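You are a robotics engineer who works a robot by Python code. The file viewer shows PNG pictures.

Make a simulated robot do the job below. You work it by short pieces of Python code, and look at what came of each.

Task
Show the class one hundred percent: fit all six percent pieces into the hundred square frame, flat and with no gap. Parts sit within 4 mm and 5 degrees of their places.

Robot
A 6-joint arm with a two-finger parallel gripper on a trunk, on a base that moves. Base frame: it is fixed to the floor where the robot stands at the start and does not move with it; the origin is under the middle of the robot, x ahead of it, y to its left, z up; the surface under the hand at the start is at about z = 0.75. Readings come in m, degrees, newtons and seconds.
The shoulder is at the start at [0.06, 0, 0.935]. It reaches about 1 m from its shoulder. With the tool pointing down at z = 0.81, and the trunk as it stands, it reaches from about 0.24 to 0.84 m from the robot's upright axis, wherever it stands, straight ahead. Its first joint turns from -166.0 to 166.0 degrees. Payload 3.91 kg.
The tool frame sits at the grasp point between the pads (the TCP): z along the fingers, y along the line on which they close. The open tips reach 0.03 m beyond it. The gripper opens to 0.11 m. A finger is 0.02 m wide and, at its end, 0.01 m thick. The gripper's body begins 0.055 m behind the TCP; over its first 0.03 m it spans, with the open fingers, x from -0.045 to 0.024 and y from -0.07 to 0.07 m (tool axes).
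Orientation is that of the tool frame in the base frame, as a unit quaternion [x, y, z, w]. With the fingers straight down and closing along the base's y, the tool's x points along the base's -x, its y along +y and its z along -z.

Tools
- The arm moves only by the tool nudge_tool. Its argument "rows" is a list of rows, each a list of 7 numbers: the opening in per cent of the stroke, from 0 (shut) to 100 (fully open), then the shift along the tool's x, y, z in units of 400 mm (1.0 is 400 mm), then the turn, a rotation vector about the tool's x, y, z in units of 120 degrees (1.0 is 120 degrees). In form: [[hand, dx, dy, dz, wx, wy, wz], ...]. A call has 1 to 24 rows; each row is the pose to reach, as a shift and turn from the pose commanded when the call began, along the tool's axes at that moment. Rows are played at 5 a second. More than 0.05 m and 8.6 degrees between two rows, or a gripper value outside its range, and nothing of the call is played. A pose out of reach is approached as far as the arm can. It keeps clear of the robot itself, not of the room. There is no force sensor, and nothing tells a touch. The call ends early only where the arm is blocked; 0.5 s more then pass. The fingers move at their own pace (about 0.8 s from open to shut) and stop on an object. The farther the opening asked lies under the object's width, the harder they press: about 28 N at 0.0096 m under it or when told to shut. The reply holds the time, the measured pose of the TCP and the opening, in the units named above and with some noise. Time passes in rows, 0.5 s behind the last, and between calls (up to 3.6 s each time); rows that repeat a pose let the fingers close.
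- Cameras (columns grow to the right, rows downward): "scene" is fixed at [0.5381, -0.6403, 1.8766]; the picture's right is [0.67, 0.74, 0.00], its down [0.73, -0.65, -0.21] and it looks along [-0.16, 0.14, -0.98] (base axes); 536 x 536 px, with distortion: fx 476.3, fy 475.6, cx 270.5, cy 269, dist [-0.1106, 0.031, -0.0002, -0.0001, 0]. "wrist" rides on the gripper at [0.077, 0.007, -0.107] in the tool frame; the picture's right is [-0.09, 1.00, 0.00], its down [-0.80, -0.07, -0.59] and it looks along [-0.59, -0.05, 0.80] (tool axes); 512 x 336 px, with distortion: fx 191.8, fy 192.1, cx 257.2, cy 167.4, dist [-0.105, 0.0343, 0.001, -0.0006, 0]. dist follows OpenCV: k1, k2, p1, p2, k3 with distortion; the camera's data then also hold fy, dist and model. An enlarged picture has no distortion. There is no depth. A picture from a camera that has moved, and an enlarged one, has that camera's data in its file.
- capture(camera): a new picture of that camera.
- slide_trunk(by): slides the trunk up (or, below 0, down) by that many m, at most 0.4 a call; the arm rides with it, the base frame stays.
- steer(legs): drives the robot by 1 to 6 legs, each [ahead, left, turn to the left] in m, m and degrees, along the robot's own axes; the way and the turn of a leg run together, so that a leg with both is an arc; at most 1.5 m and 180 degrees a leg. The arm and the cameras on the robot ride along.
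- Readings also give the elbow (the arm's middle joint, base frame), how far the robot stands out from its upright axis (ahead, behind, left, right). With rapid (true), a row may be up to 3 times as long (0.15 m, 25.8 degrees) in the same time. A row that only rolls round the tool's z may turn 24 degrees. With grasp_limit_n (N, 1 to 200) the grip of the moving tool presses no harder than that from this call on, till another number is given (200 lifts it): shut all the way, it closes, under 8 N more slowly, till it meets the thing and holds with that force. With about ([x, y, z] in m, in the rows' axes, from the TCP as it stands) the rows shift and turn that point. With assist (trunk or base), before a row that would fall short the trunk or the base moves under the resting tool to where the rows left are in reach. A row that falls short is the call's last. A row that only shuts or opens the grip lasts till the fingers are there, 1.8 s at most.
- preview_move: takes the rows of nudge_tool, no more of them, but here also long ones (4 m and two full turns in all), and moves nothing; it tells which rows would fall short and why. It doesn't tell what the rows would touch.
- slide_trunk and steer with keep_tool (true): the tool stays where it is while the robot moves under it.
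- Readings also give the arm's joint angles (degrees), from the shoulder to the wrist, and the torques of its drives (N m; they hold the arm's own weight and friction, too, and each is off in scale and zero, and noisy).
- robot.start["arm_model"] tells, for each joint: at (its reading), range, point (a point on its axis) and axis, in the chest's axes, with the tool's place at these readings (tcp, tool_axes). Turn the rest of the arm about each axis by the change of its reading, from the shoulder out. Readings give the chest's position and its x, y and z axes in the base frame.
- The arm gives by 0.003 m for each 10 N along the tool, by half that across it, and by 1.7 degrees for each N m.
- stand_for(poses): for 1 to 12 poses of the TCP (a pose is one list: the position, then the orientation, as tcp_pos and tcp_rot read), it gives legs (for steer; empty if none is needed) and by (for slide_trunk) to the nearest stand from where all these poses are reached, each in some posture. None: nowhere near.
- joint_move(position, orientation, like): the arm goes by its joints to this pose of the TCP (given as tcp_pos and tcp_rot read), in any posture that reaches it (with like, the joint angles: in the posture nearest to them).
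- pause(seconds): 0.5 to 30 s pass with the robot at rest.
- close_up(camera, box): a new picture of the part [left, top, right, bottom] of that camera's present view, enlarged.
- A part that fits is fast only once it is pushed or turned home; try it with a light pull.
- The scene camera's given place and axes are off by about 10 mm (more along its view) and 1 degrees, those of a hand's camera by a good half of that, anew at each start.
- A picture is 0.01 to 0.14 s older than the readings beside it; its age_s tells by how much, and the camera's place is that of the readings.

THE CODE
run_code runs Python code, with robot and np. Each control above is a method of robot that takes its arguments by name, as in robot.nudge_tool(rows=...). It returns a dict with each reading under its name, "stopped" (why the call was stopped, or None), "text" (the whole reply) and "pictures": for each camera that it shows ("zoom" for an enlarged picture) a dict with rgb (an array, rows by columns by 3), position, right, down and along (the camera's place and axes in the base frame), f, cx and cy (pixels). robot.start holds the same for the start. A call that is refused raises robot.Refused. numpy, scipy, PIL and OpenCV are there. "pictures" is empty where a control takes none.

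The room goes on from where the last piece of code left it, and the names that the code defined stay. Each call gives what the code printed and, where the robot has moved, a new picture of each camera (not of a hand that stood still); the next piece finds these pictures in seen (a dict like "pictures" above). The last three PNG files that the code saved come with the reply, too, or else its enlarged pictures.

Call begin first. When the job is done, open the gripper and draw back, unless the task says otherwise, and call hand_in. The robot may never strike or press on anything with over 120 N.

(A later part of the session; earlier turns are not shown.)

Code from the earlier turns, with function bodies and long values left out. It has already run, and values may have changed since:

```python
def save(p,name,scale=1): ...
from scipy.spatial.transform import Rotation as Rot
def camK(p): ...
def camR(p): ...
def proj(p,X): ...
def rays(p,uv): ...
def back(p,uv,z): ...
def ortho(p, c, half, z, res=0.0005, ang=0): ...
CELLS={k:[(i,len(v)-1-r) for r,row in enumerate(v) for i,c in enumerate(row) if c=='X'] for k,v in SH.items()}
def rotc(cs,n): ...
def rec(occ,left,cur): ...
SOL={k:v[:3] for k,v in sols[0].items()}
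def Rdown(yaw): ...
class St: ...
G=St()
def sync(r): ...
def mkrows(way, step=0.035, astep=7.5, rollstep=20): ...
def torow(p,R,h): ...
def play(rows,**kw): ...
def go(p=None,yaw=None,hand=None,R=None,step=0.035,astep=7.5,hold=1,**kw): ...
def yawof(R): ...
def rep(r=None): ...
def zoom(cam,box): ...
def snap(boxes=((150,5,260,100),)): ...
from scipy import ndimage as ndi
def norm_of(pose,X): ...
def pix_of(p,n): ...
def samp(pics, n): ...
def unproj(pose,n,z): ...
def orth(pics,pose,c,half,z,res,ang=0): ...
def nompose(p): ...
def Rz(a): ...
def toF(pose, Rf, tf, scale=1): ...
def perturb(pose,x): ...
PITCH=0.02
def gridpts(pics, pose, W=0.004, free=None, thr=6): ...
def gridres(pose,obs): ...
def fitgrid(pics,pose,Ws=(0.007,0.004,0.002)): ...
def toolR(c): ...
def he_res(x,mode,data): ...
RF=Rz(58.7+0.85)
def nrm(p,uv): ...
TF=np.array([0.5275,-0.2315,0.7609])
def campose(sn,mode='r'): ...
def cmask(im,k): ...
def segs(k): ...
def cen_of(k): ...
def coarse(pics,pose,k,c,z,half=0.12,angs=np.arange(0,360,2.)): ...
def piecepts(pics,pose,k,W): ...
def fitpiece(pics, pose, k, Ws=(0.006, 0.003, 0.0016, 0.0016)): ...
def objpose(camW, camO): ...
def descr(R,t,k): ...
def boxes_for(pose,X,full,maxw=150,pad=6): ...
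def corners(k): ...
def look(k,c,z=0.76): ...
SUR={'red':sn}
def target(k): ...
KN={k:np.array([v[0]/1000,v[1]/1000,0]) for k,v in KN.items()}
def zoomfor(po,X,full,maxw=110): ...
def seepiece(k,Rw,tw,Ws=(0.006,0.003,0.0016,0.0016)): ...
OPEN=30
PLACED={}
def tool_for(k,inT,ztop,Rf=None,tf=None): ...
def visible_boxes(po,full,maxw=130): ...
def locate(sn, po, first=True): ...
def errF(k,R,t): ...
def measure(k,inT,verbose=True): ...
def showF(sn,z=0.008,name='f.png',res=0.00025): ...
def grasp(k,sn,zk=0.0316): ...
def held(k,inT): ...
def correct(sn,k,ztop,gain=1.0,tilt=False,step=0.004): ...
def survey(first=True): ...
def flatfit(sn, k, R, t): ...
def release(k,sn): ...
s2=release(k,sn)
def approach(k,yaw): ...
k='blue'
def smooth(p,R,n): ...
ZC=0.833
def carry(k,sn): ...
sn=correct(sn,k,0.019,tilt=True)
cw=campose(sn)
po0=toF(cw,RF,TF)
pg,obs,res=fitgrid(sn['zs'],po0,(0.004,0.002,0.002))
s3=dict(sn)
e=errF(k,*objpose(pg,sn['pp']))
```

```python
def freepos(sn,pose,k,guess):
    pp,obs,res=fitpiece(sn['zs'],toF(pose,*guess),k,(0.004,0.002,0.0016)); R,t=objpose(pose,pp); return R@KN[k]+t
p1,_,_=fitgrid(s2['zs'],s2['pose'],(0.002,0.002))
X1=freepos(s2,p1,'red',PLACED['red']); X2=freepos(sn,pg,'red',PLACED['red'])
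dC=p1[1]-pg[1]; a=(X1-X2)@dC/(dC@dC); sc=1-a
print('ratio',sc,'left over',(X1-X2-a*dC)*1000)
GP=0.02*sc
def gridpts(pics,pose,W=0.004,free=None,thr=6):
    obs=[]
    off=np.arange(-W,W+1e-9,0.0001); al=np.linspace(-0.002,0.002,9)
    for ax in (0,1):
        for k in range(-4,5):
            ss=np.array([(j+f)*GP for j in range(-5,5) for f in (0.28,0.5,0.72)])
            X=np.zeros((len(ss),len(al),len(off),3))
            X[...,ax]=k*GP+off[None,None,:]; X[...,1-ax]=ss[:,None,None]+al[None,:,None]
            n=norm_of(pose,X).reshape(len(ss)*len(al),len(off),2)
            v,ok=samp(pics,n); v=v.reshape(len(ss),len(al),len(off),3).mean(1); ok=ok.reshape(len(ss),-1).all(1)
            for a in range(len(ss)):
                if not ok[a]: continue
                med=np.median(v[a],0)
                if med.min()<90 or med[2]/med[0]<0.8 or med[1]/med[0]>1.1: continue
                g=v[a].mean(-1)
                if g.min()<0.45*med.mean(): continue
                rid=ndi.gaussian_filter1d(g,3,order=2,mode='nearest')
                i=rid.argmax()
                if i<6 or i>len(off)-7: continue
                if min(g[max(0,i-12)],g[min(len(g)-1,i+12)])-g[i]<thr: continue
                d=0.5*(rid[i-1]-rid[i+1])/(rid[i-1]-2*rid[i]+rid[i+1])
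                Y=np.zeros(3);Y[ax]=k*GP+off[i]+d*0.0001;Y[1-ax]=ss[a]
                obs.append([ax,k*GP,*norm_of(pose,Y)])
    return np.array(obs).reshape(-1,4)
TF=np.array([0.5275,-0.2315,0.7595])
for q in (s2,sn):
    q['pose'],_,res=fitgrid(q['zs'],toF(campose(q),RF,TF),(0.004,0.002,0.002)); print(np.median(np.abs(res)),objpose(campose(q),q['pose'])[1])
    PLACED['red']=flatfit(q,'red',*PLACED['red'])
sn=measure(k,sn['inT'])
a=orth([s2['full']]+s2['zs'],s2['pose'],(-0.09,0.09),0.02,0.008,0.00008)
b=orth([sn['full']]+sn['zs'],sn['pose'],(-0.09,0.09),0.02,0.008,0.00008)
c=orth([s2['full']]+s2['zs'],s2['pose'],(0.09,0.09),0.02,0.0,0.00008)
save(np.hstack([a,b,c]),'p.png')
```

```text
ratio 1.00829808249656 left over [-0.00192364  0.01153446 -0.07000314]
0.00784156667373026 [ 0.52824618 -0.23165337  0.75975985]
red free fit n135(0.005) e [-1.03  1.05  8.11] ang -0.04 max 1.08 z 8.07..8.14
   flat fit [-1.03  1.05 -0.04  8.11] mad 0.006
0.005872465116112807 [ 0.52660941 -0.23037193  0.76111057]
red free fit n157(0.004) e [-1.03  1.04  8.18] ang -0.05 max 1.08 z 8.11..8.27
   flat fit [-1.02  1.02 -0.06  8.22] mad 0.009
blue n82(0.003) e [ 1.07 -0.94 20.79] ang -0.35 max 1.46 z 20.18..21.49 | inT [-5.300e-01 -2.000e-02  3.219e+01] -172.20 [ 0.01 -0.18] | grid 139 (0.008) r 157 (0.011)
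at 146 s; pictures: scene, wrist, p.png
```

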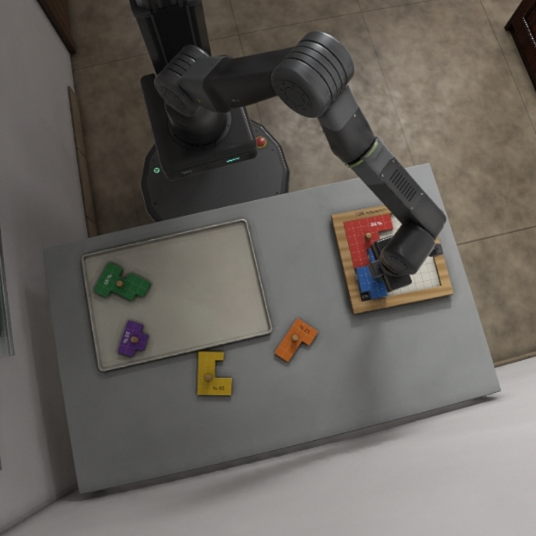

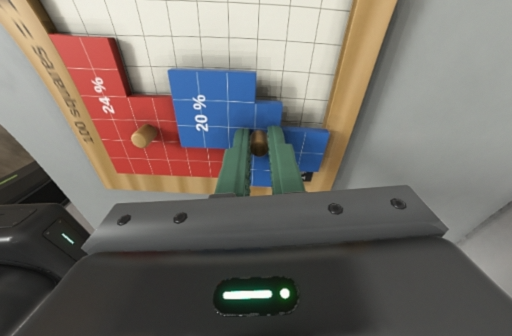

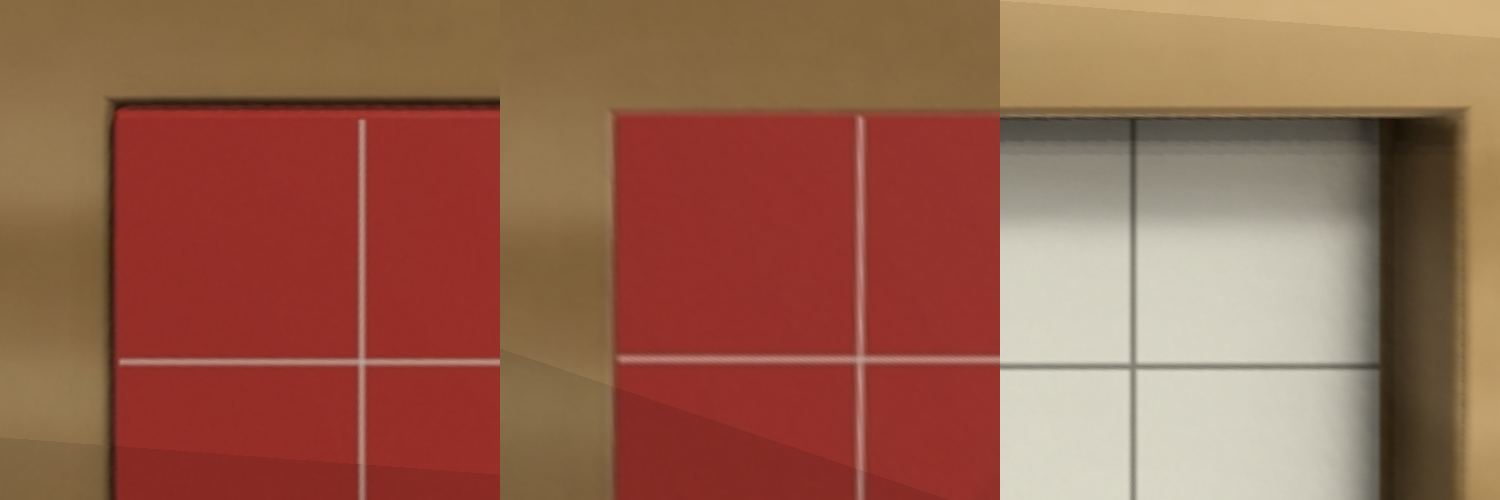

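```python
R_,t_=PLACED['red']; PLACED['red']=(R_,np.array([t_[0],t_[1],0.00815]))
OFFS={'red':(0,0),'blue':(-0.5,-0.3),'yellow':(0.5,0.3),'orange':(0.5,-0.5),'green':(0,0.3),'purple':(0,-0.3)}
def target(k):
    n,dx,dy=SOL[k]; return Rz(90*n),np.array([dx*PITCH-0.1+OFFS[k][0]/1000,dy*PITCH-0.1+OFFS[k][1]/1000,0.0])
def insert(k,sn):
    sn=measure(k,sn['inT'])
    sn=correct(sn,k,0.0195,tilt=True)
    for it in range(6):
        sn=correct(sn,k,0.0182,gain=0.8,tilt=(sn['zr'][1]-sn['zr'][0]>0.0006))
        if sn['mx']<0.00045: break
    else:
        print('not aligned'); return sn
    sn=correct(sn,k,0.0145,gain=0.6,step=0.0015)
    if sn['zr'][1]>0.0158: print('rests on something?'); return sn
    sn=correct(sn,k,0.0110,gain=0.5,step=0.002)
    if sn['zr'][1]>0.0125: print('rests on something?'); return sn
    sn=correct(sn,k,0.0088,gain=0.5,step=0.002)
    return sn
sn=insert(k,sn); showF(sn)
```

```text
blue n82(0.002) e [ 1.56 -0.64 20.74] ang -0.35 max 1.95 z 20.15..21.42 | inT [-5.300e-01 -2.000e-02  3.219e+01] -172.20 [ 0.   -0.18] | grid 141 (0.008) r 157 (0.008)
blue n82(0.002) e [-0.32  0.22 19.56] ang 0.16 max 0.50 z 19.36..19.79 | inT [-5.300e-01 -2.000e-02  3.219e+01] -172.20 [ 0.   -0.18] | grid 135 (0.004) r 155 (0.010)
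blue n82(0.002) e [-0.43 -0.3  18.44] ang 0.15 max 0.60 z 18.26..18.67 | inT [-5.300e-01 -2.000e-02  3.219e+01] -172.20 [ 0.   -0.18] | grid 132 (0.006) r 160 (0.006)
blue n82(0.002) e [-0.42 -0.31 18.44] ang 0.15 max 0.59 z 18.26..18.66 | inT [-5.300e-01 -2.000e-02  3.219e+01] -172.19 [ 0.   -0.18] | grid 132 (0.006) r 160 (0.006)
blue n82(0.002) e [ 0.63  0.12 18.11] ang -0.35 max 1.02 z 17.86..18.42 | inT [-5.300e-01 -2.000e-02  3.219e+01] -172.19 [ 0.   -0.18] | grid 132 (0.004) r 159 (0.011)
blue n82(0.002) e [-0.34  0.12 17.92] ang 0.16 max 0.51 z 17.63..18.29 | inT [-5.300e-01 -2.000e-02  3.219e+01] -172.19 [ 0.   -0.18] | grid 134 (0.006) r 159 (0.009)
blue n82(0.002) e [-0.27  0.57 18.77] ang 0.15 max 0.70 z 18.44..19.06 | inT [-5.300e-01 -2.000e-02  3.219e+01] -172.19 [ 0.   -0.18] | grid 136 (0.004) r 157 (0.008)
blue n82(0.002) e [ 0.62 -0.14 17.64] ang -0.35 max 1.01 z 17.34..17.98 | inT [-5.300e-01 -2.000e-02  3.219e+01] -172.19 [ 0.   -0.18] | grid 132 (0.005) r 158 (0.008)
not aligned
at 155 s; pictures: scene, wrist, f.png
```

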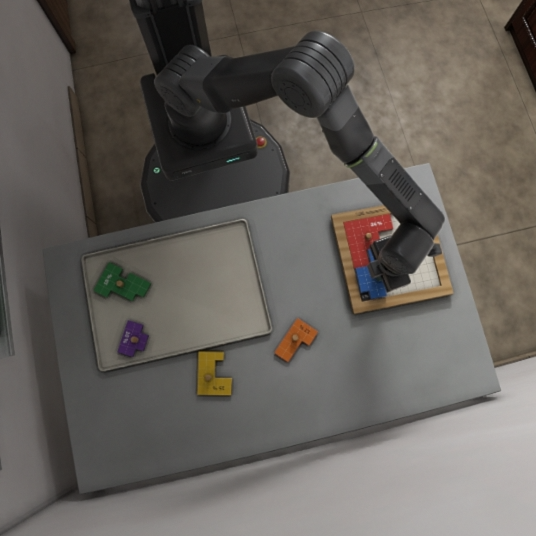

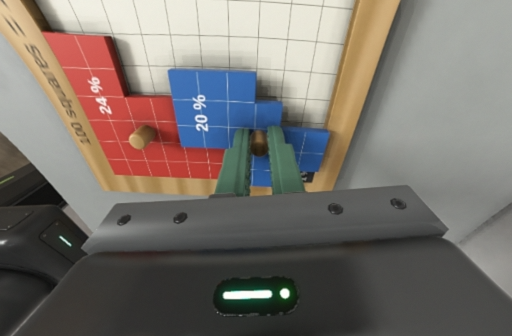

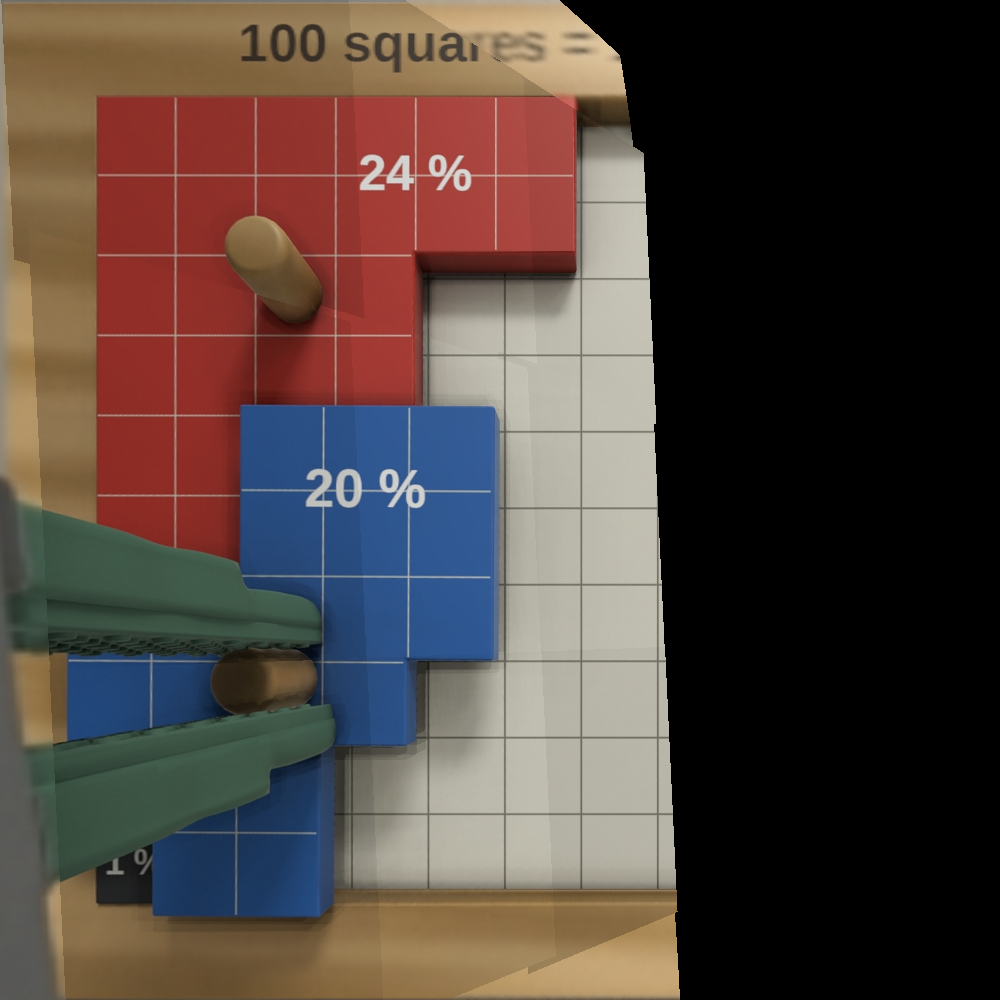

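```python
INS=0.0006
def outline(k):
    S=set(CELLS[k]); pts=[]
    for ax,a,b,sg in segs(k)[1]:
        for u in np.linspace(0,1,41):
            p=np.zeros(2); p[ax]=a*PITCH-sg*INS; p[1-ax]=(b+u)*PITCH
            if all((int(np.floor((p[0]+dx)/PITCH)),int(np.floor((p[1]+dy)/PITCH))) in S for dx in (-INS*.99,INS*.99) for dy in (-INS*.99,INS*.99)): pts.append([*p,0])
    return np.array(pts)
OUT={k:outline(k) for k in CELLS}
def sdist(k,P):
    # distance of points (piece coords) outside the piece's body; below 0: inside
    S=np.array(CELLS[k]); Sx=set(CELLS[k])
    def cheb(cs): 
        c=(np.array(cs)+.5)*PITCH; return (np.abs(P[:,None,:2]-c[None]).max(-1)-PITCH/2).min(1)
    outc=[(i,j) for i in range(-1,8) for j in range(-1,8) if (i,j) not in Sx]
    d=cheb(S); return np.where(d>0,d,-cheb(outc))+INS
def clear(k,R,t):
    P=OUT[k]@R.T+t; d={'wall':(0.1008-np.abs(P[:,:2]).max()),'blk':np.maximum(P[:,0]+0.0813,P[:,1]+0.0813).min()}
    for q,(Rq,tq) in PLACED.items():
        if q!=k: d[q[0]]=sdist(q,(P-tq)@Rq).min()
    return {a:round(float(b)*1000,2) for a,b in d.items() if b<0.004}
def cl(k,sn):
    c=clear(k,*sn['inF']); print('     gaps',c); return min(c.values())
def down(sn,k,ztop,step=0.0015):
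    go(G.p+[0,0,ztop-sn['e'][2]],step=step,hold=2)
    if G.last['grip_width']<0.008: raise RuntimeError('empty')
    return measure(k,sn['inT'])
def insert(k,sn,need=0.55):
    for it in range(8):
        if cl(k,sn)>need and sn['e'][2]<0.0192: break
        sn=correct(sn,k,0.0182,gain=0.6,tilt=(sn['zr'][1]-sn['zr'][0]>0.001))
    else:
        print('not aligned'); return sn
    sn=down(sn,k,0.0145); c=cl(k,sn)
    if sn['zr'][1]>0.0158: print('rests on something?'); return sn
    sn=correct(sn,k,0.0112,gain=0.5 if sn['mx']>0.0005 else 0,step=0.002); cl(k,sn)
    if sn['zr'][1]>0.0128: print('rests on something?'); return sn
    sn=correct(sn,k,0.0087,gain=0.5 if sn['mx']>0.0005 else 0,step=0.002); cl(k,sn)
    return sn
sn=insert(k,sn); showF(sn)
```

```text
gaps {'wall': 0.92, 'blk': 1.65, 'r': 2.4}
blue n82(0.002) e [ 0.68  0.25 14.49] ang -0.35 max 1.07 z 14.21..14.82 | inT [-5.300e-01 -2.000e-02  3.219e+01] -172.19 [ 0.   -0.18] | grid 132 (0.004) r 160 (0.006)
     gaps {'wall': 1.31, 'blk': 1.74, 'r': 2.0}
blue n82(0.002) e [ 0.61  0.19 11.54] ang 0.15 max 0.75 z 11.27..11.86 | inT [-5.300e-01 -2.000e-02  3.219e+01] -172.19 [ 0.01 -0.19] | grid 130 (0.007) r 160 (0.010)
     gaps {'wall': 1.21, 'blk': 1.66, 'r': 2.19}
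blue n82(0.002) e [ 0.47 -0.16  8.89] ang 0.15 max 0.61 z 8.60..9.22 | inT [-5.300e-01 -2.000e-02  3.219e+01] -172.19 [ 0.01 -0.19] | grid 121 (0.006) r 160 (0.008)
     gaps {'wall': 0.86, 'blk': 1.31, 'r': 2.06}
at 159 s; pictures: scene, wrist, f.png
```

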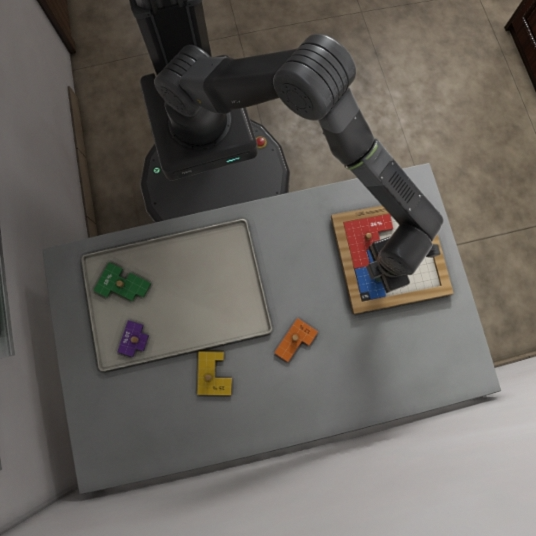

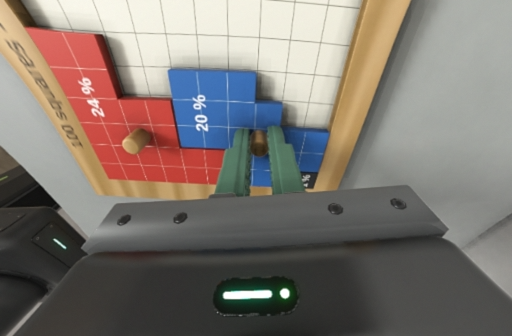

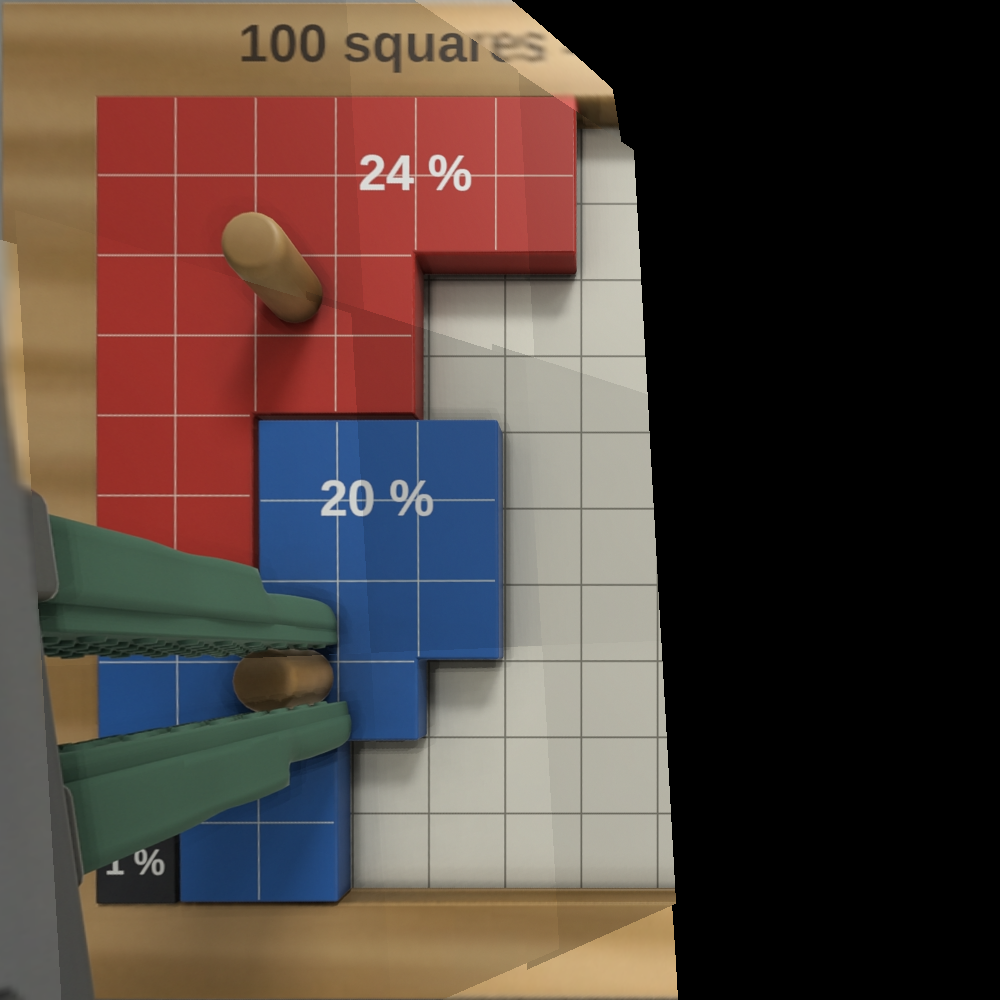

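```python
sn=correct(sn,k,0.0083,gain=0.7,step=0.002); cl(k,sn)
s2=release(k,sn); print(clear(k,*PLACED[k])); showF(s2)
```

```text
blue n82(0.002) e [-0.47  0.06  8.2 ] ang -0.18 max 0.65 z 8.09..8.33 | inT [-5.400e-01 -1.000e-02  3.219e+01] -172.27 [ 0.06 -0.28] | grid 124 (0.007) r 160 (0.009)
     gaps {'wall': 0.32, 'blk': 0.76, 'r': 1.41}
grid 139 (0.006) r 156 (0.012)
frame [ 0.5262 -0.2302  0.7609] 59.56
blue free fit n113(0.006) e [-0.48  0.21  8.11] ang -0.16 max 0.63 z 8.07..8.15
   flat fit [-0.48  0.21 -0.15  8.11] mad 0.010
{'wall': 0.33, 'blk': 0.78, 'r': 1.38}
at 164 s; pictures: scene, wrist, f.png
```

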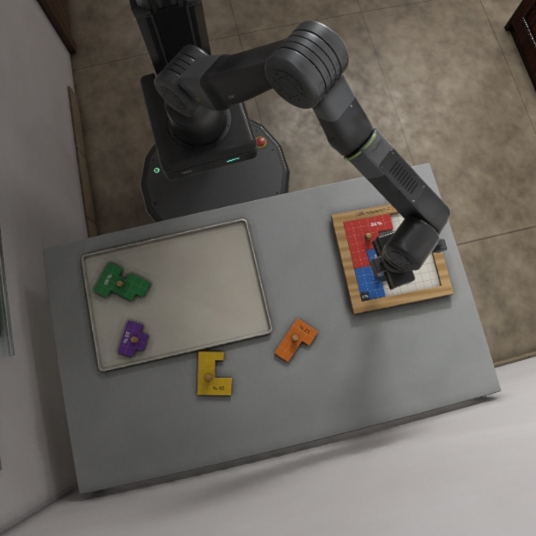

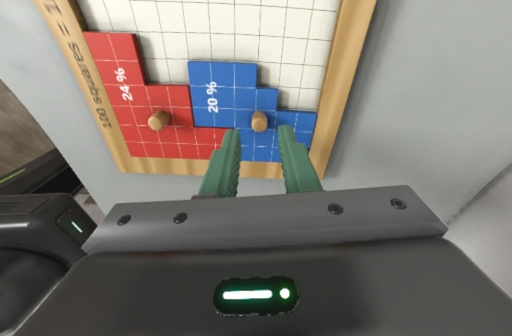

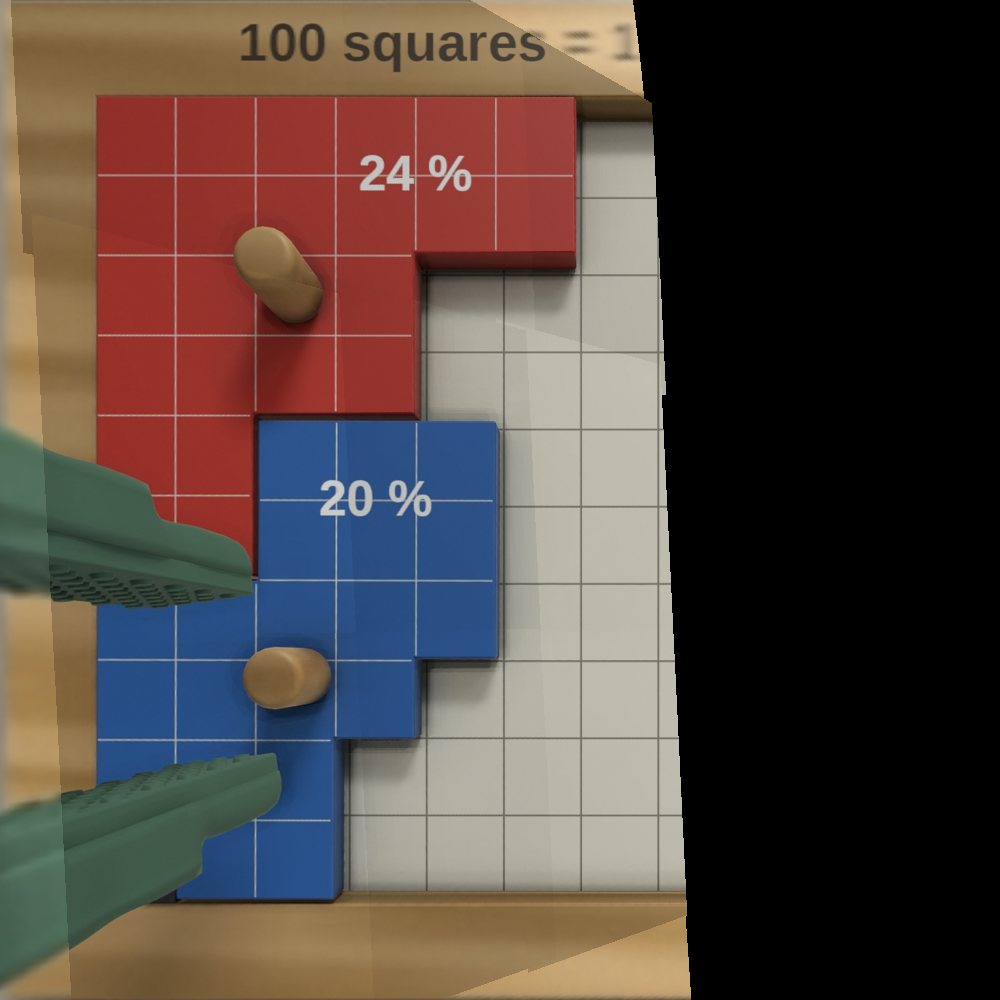

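```python
TF=np.array([0.5270,-0.2310,0.7603])
OFFS['green']=(-0.2,0.2)
k='green'
sn=approach(k,23)
sn=grasp(k,sn)
go(G.p+[0,0,0.012],step=0.006,hold=1)
sn=held(k,sn['inT'])
save(orth([sn['full']]+sn['zs'],sn['pp'],(0.06,0.04),0.08,0,0.0002),'p.png')
```

```text
green 99 mad 0.008 centroid [ 145.03 -773.21  760.6 ] ang 22.66 tilt [ 0.19 -0.02] | knob in tool [ 0.82  1.13 57.61]
green 97 mad 0.007 centroid [ 145.88 -771.78  759.79] ang 22.55 tilt [ 0.13 -0.07] | knob in tool [-4.000e-02 -9.200e-01  5.142e+01]
t 172.5 tcp [0.1484, -0.7713, 0.8112] err mm [0.1 2.3 0.5] yaw 23.07 roterr [ 0.16 -0.2   0.07] grip 0.0326 J [29.9, 39.7, 0.0, 93.0, 0.3, 47.2, -78.2]
green 94 mad 0.003 centroid [ 145.49 -772.25  760.32] ang 22.65 tilt [-0.03  0.01] | knob in tool [ 0.35  0.17 32.78]
green 95 mad 0.004 centroid [ 145.71 -773.29  760.4 ] ang 22.61 tilt [0.05 0.03] | knob in tool [-0.18  0.39 31.9 ]
t 176.7 tcp [0.1483, -0.7745, 0.7924] err mm [-0.  -0.1  1.2] yaw 23.07 roterr [ 0.16 -0.2   0.07] grip 0.0126 J [30.0, 41.9, 0.0, 93.2, 0.3, 44.7, -78.3]
green 69 mad 0.008 centroid [ 145.79 -774.03  760.43] ang 22.66 tilt [-0.06  0.04] | knob in tool [-0.31 -0.05 31.96]
green 178.5 0.0126 68 mad 0.004 in tool: centroid [ 2.37  1.54 31.94] ang -179.78 tilt [-0.19 -0.28] knob [-2.900e-01 -3.000e-02  3.196e+01]
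at 179 s; pictures: scene, wrist, p.png
```

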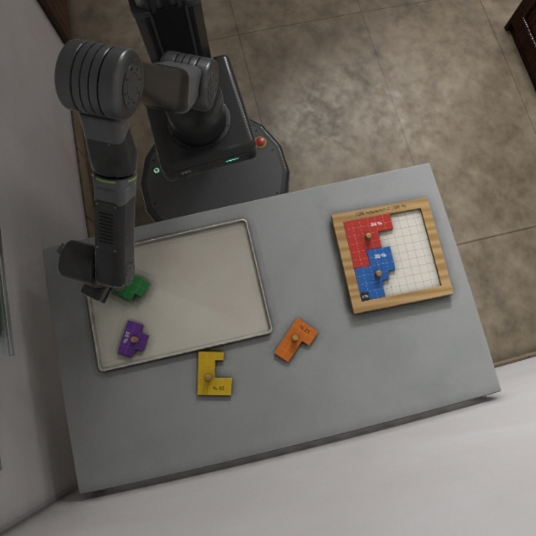

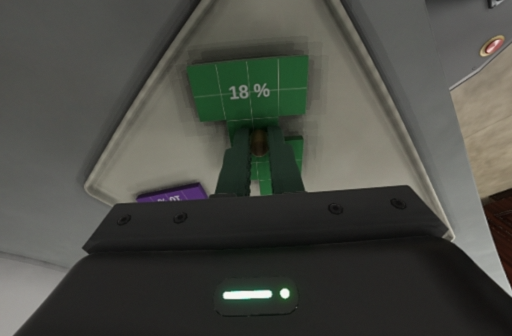

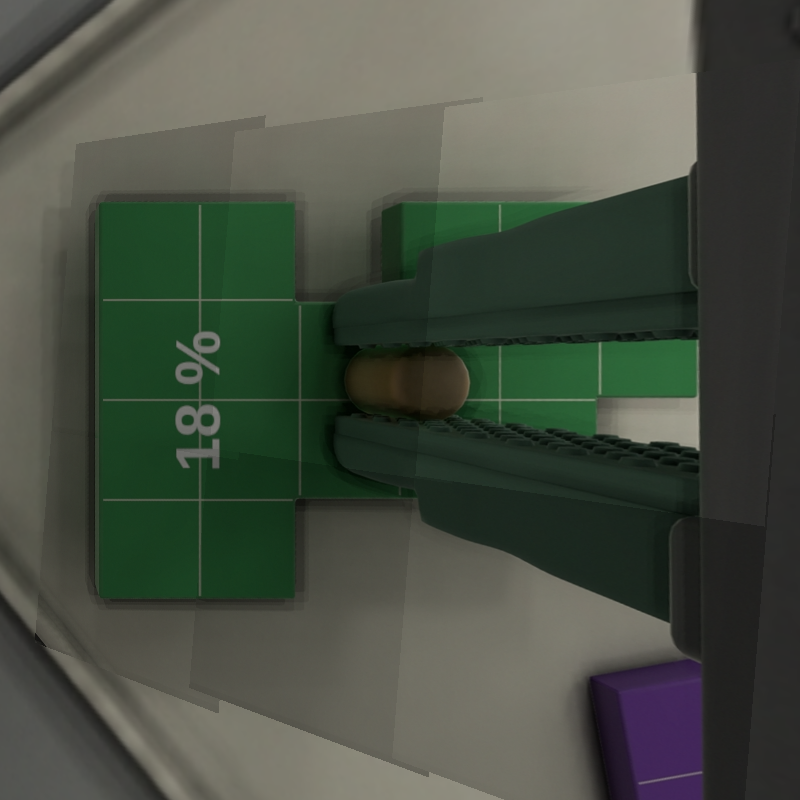

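```python
ZC=0.838
sn=carry(k,sn); cl(k,sn)
showF(sn,sn['e'][2])
```

```text
green 185.0 0.0126 69 mad 0.004 in tool: centroid [ 2.37  1.54 31.92] ang -179.78 tilt [-0.18 -0.26] knob [-2.900e-01 -3.000e-02  3.193e+01]
green 189.5 0.0126 69 mad 0.007 in tool: centroid [ 2.34  1.53 31.96] ang -179.77 tilt [-0.15 -0.26] knob [-0.32 -0.04 31.97]
green 194.7 0.0126 68 mad 0.003 in tool: centroid [ 2.34  1.53 31.93] ang -179.75 tilt [-0.12 -0.21] knob [-0.32 -0.04 31.94]
green 199.2 0.0126 68 mad 0.006 in tool: centroid [ 2.35  1.54 31.92] ang -179.77 tilt [-0.2  -0.26] knob [-3.100e-01 -3.000e-02  3.194e+01]
t 200.4 tcp [0.5361, -0.2072, 0.8197] err mm [ 0.9  1.  -0.5] yaw -30.02 roterr [0.  0.  0.2] grip 0.0126 J [-44.6, 53.3, 0.0, 63.3, 0.0, 63.3, 49.5]
green n68(0.006) e [ 0.77  1.36 28.07] ang 0.13 max 1.44 z 27.79..28.32 | inT [-0.34 -0.04 31.98] -179.77 [-0.15 -0.26] | grid 105 (0.012) r 165 (0.011) b 103 (0.010)
     gaps {'r': 0.6, 'b': 2.54}
at 201 s; pictures: scene, wrist, f.png
```

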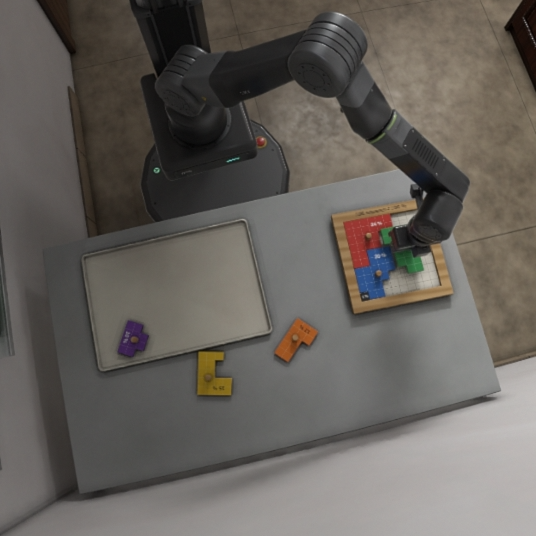

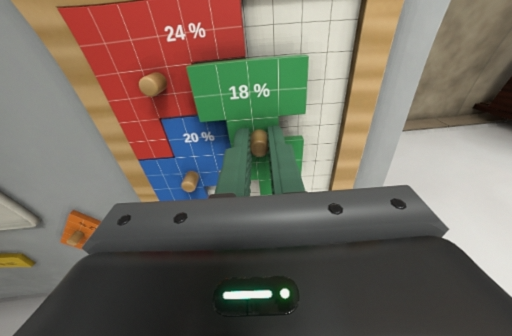

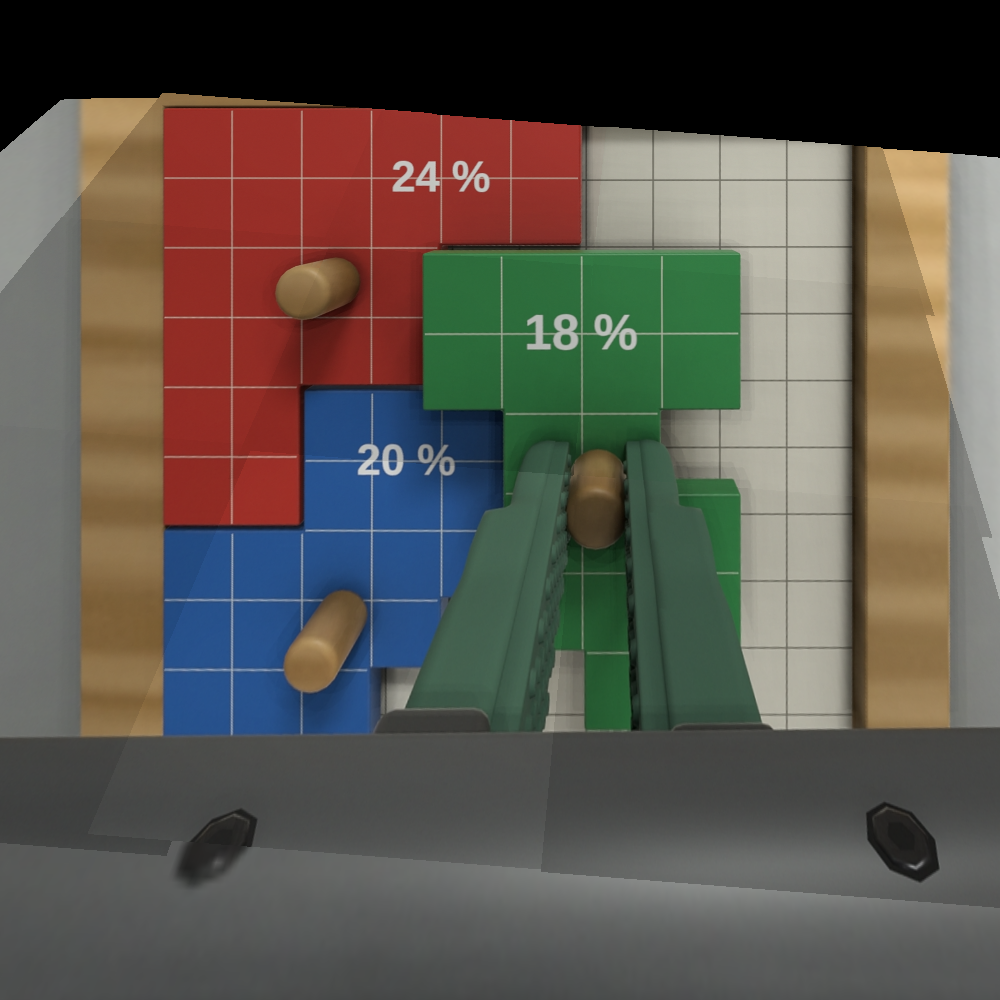

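```python
sn=correct(sn,k,0.0200,gain=0.8)
sn=insert(k,sn,need=0.7); showF(sn)
```

```text
green n68(0.006) e [-0.19  1.3  19.68] ang 0.12 max 1.37 z 19.34..19.99 | inT [-3.100e-01 -3.000e-02  3.194e+01] -179.76 [-0.2  -0.25] | grid 94 (0.008) r 163 (0.016) b 99 (0.008)
     gaps {'r': 0.66, 'b': 1.59}
green n68(0.007) e [-0.32  0.74 18.52] ang 0.12 max 0.82 z 18.25..18.75 | inT [-0.32 -0.04 31.93] -179.76 [-0.12 -0.24] | grid 93 (0.006) r 164 (0.013) b 98 (0.009)
     gaps {'r': 1.21, 'b': 1.45}
green n68(0.006) e [ 0.74  0.4  15.55] ang 0.12 max 0.87 z 15.18..15.88 | inT [-3.100e-01 -3.000e-02  3.194e+01] -179.76 [-0.2  -0.26] | grid 91 (0.008) r 163 (0.014) b 98 (0.009)
     gaps {'r': 1.56, 'b': 1.88}
rests on something?
at 205 s; pictures: scene, wrist, f.png
```

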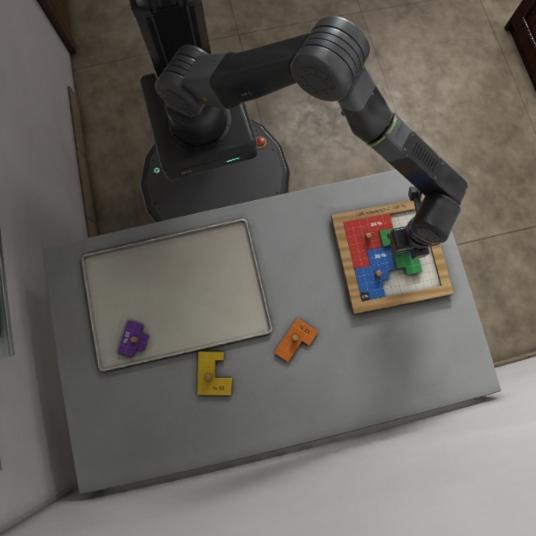

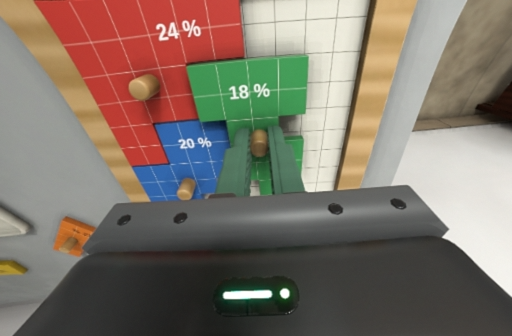

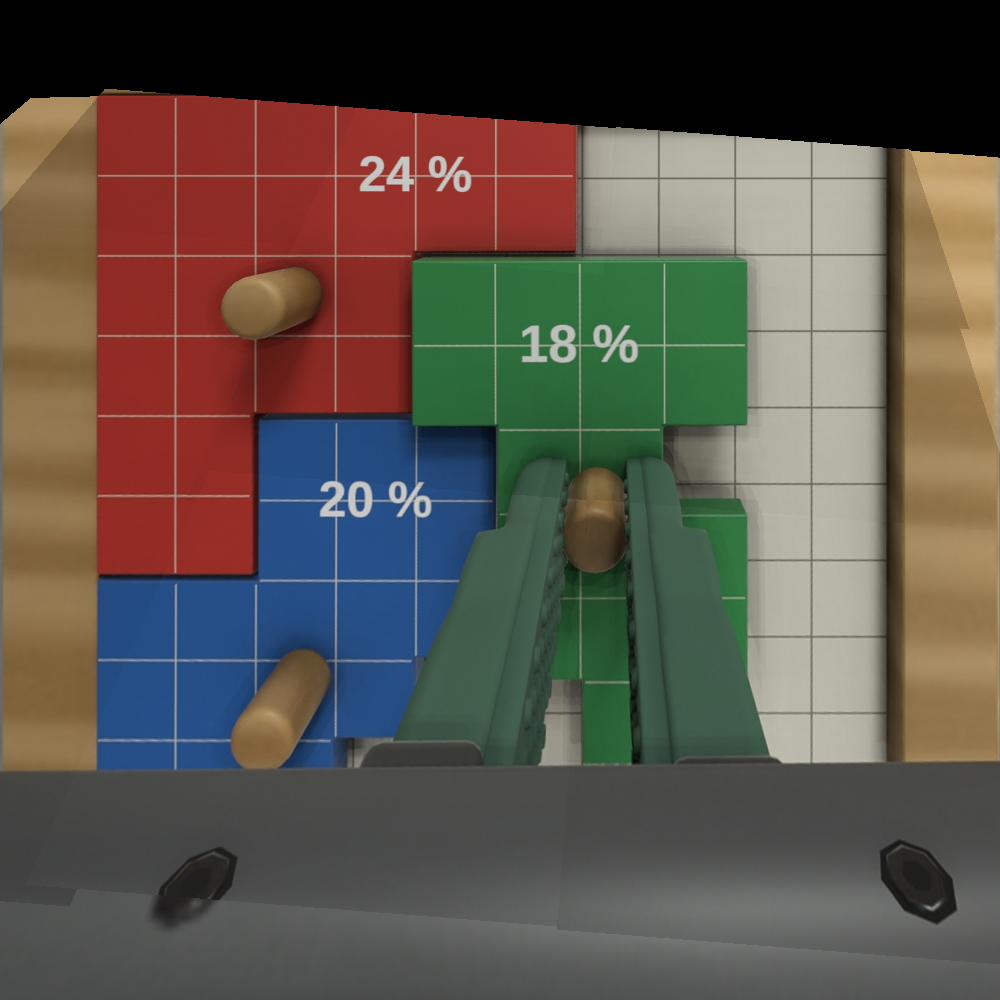

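```python
sn=correct(sn,k,0.0115,gain=0.6,step=0.002); cl(k,sn)
if sn['zr'][1]<0.0135:
    sn=correct(sn,k,0.0088,gain=0.6,step=0.002); cl(k,sn)
showF(sn)
```

```text
green n68(0.007) e [ 0.25  0.81 10.93] ang -0.38 max 1.10 z 10.58..11.24 | inT [-0.32 -0.04 31.93] -179.75 [-0.12 -0.24] | grid 93 (0.008) r 164 (0.011) b 95 (0.013)
     gaps {'r': 0.89, 'b': 1.92}
green n68(0.006) e [ 0.02 -0.26  8.49] ang 0.10 max 0.33 z 8.12..8.83 | inT [-3.200e-01 -2.000e-02  3.194e+01] -179.73 [-0.09 -0.28] | grid 89 (0.010) r 161 (0.011) b 91 (0.018)
     gaps {'r': 1.94, 'b': 1.24}
at 208 s; pictures: scene, wrist, f.png
```

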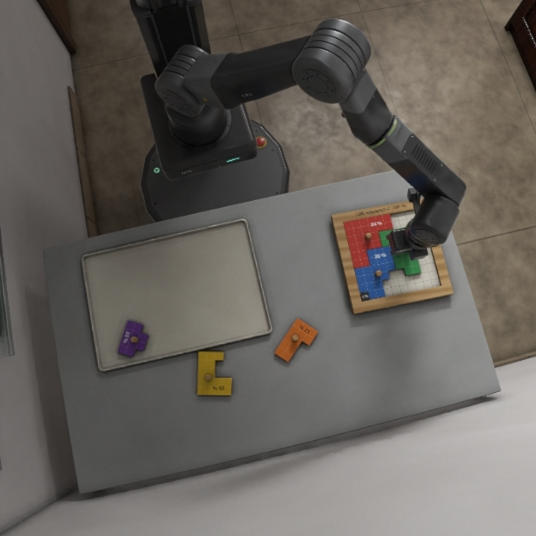

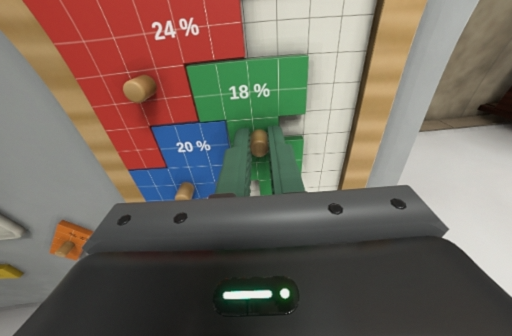

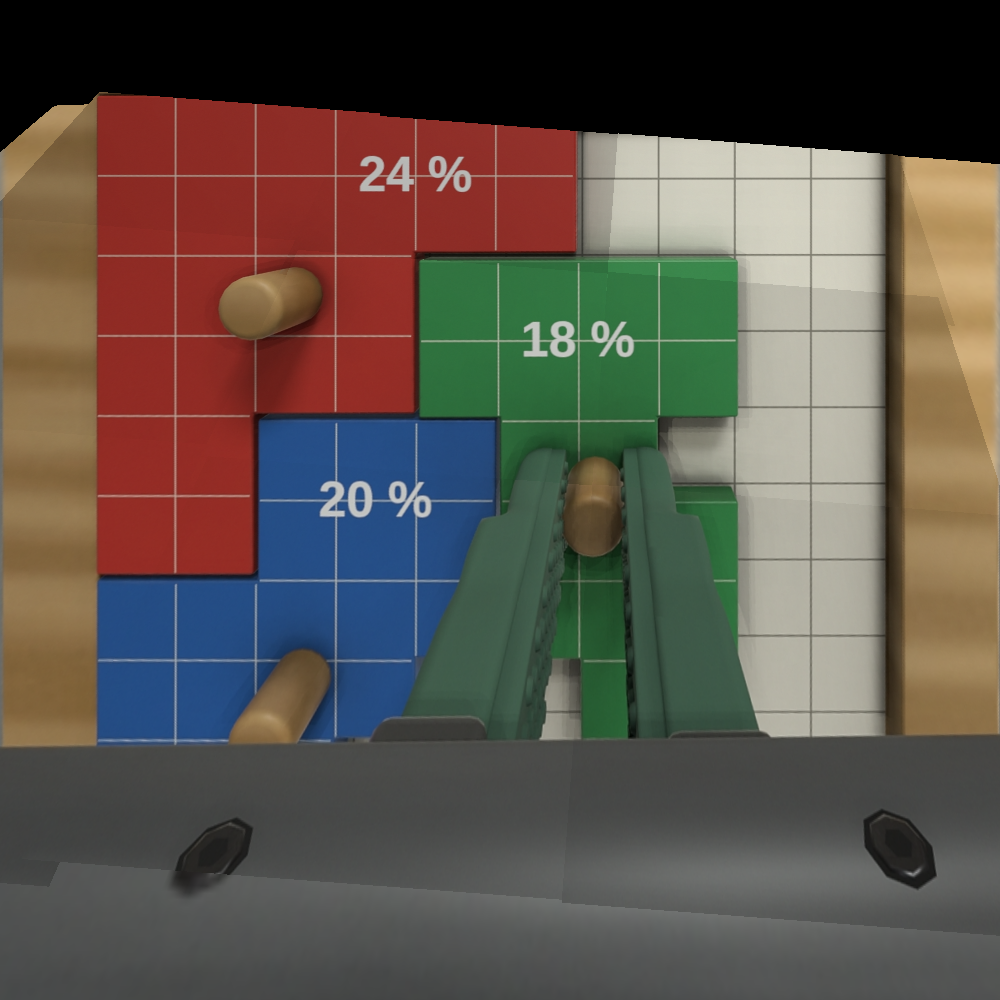

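```python
s2=release(k,sn); print(clear(k,*PLACED[k])); showF(s2)
k='yellow'
sn=approach(k,-131.5)
sn=grasp(k,sn)
go(G.p+[0,0,0.02],step=0.006,hold=1)
sn=held(k,sn['inT'])
```

```text
grid 112 (0.006) r 167 (0.011) b 106 (0.007)
frame [ 0.5285 -0.2318  0.7596] 59.54
green free fit n97(0.006) e [0.05 0.15 8.16] ang 0.07 max 0.19 z 8.09..8.23
   flat fit [0.04 0.14 0.07 8.12] mad 0.008
{'r': 1.81, 'b': 1.66}
yellow 63 mad 0.005 centroid [ 456.52 -748.73  757.23] ang 48.04 tilt [-0.06  0.05] | knob in tool [-1.54 -0.54 56.07]
yellow 67 mad 0.003 centroid [ 456.62 -748.04  755.74] ang 48.00 tilt [-0.01  0.02] | knob in tool [-0.24  0.35 51.95]
t 219.6 tcp [0.4558, -0.7558, 0.8077] err mm [ 1.   2.2 -1.1] yaw -131.48 roterr [-0.09  0.21  0.02] grip 0.0334 J [6.9, 59.0, 0.0, 53.6, -0.2, 67.4, 99.6]
yellow 54 mad 0.004 centroid [ 455.7  -747.98  756.94] ang 48.09 tilt [ 0.11 -0.  ] | knob in tool [-0.21  0.13 33.36]
yellow 53 mad 0.004 centroid [ 455.78 -747.63  756.12] ang 48.08 tilt [ 0.08 -0.03] | knob in tool [-0.15  0.23 31.98]
t 223.8 tcp [0.4547, -0.7554, 0.7882] err mm [-0.1  3.3  0. ] yaw -131.48 roterr [-0.09  0.21  0.02] grip 0.0128 J [7.0, 60.5, 0.0, 54.3, -0.2, 65.2, 99.6]
yellow 65 mad 0.003 centroid [ 455.23 -747.12  756.21] ang 48.04 tilt [0.02 0.  ] | knob in tool [-0.1  -0.34 31.99]
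yellow 226.2 0.0128 65 mad 0.004 in tool: centroid [ 6.6  -4.95 31.99] ang 0.45 tilt [-0.11 -0.2 ] knob [-0.1  -0.34 31.99]
at 226 s; pictures: scene, wrist, f.png
```

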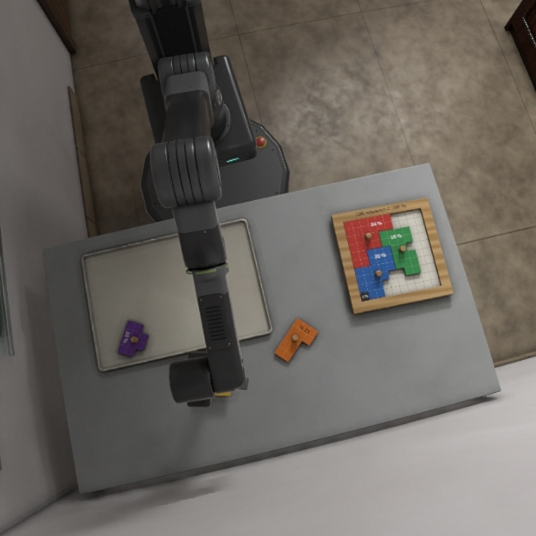

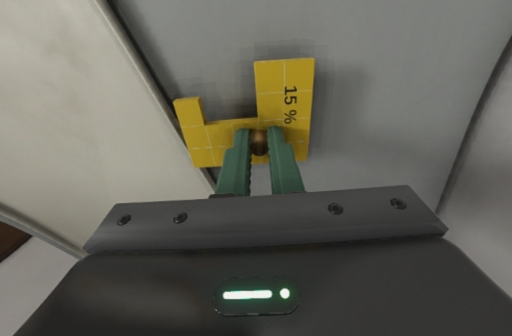

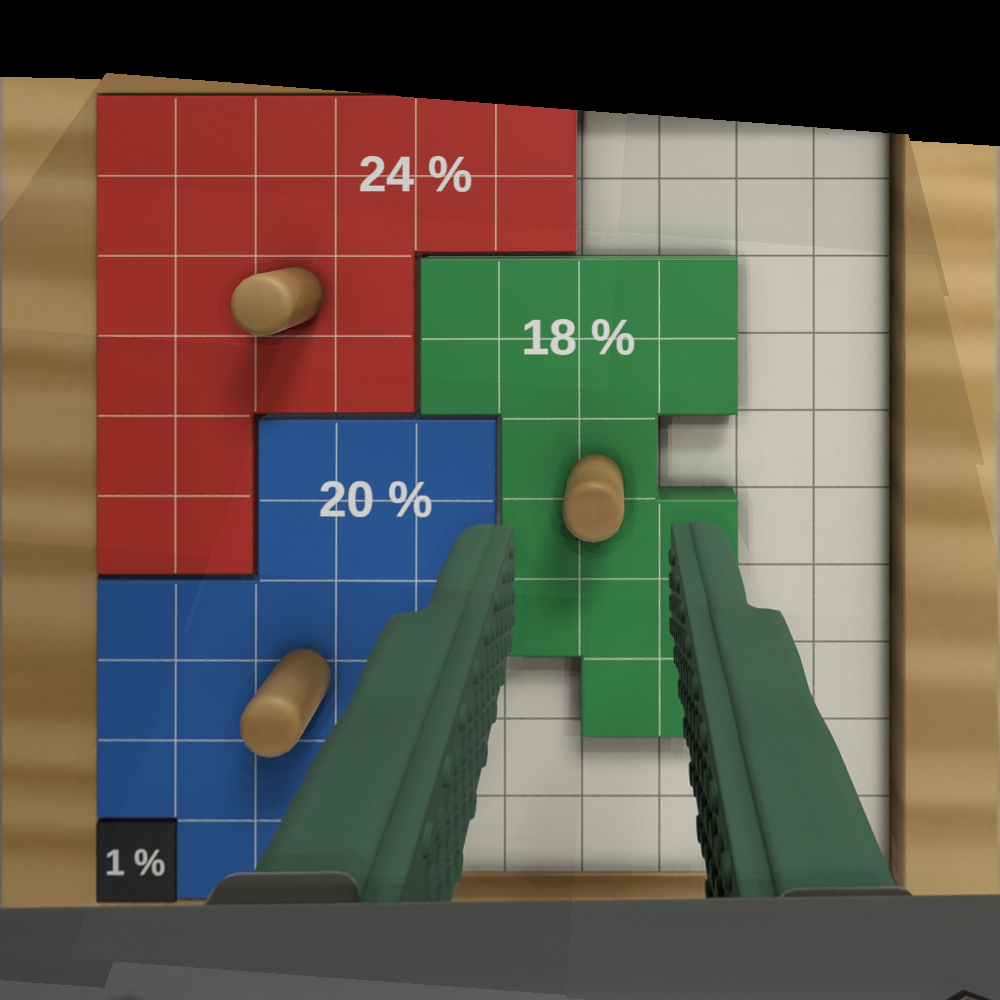

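```python
OFFS['yellow']=(0.2,0.25)
print(tool_for(k,sn['inT'],0.028),yawof(G.R))
sn=carry(k,sn); cl(k,sn)
showF(sn,sn['e'][2])
```

```text
(array([ 0.51231875, -0.13641757,  0.82028986]), np.float64(60.001660289741004)) -131.5
yellow 231.9 0.0128 65 mad 0.003 in tool: centroid [ 6.61 -4.95 31.98] ang 0.46 tilt [-0.11 -0.2 ] knob [-0.09 -0.34 31.97]
yellow 237.2 0.0128 64 mad 0.003 in tool: centroid [ 6.62 -4.95 31.97] ang 0.47 tilt [-0.11 -0.19] knob [-0.09 -0.34 31.97]
yellow 241.9 0.0128 64 mad 0.003 in tool: centroid [ 6.62 -4.95 31.98] ang 0.47 tilt [-0.11 -0.19] knob [-0.08 -0.34 31.98]
yellow 246.3 0.0128 64 mad 0.003 in tool: centroid [ 6.63 -4.95 31.98] ang 0.48 tilt [-0.11 -0.19] knob [-0.08 -0.34 31.98]
t 247.6 tcp [0.5123, -0.1357, 0.8194] err mm [-0.   0.7 -0.9] yaw 60.00 roterr [ 0.21 -0.14 -0.02] grip 0.0128 J [-51.6, 53.0, 0.0, 63.8, 0.0, 62.8, -33.6]
yellow n64(0.004) e [ 0.41  1.88 27.73] ang -0.06 max 1.94 z 27.62..27.89 | inT [-0.09 -0.34 31.99] 0.48 [-0.11 -0.19] | grid 89 (0.009) r 16 (0.013) b 14 (0.006) g 109 (0.004)
     gaps {'wall': -0.79, 'r': 2.82, 'g': -0.61}
at 248 s; pictures: scene, wrist, f.png
```

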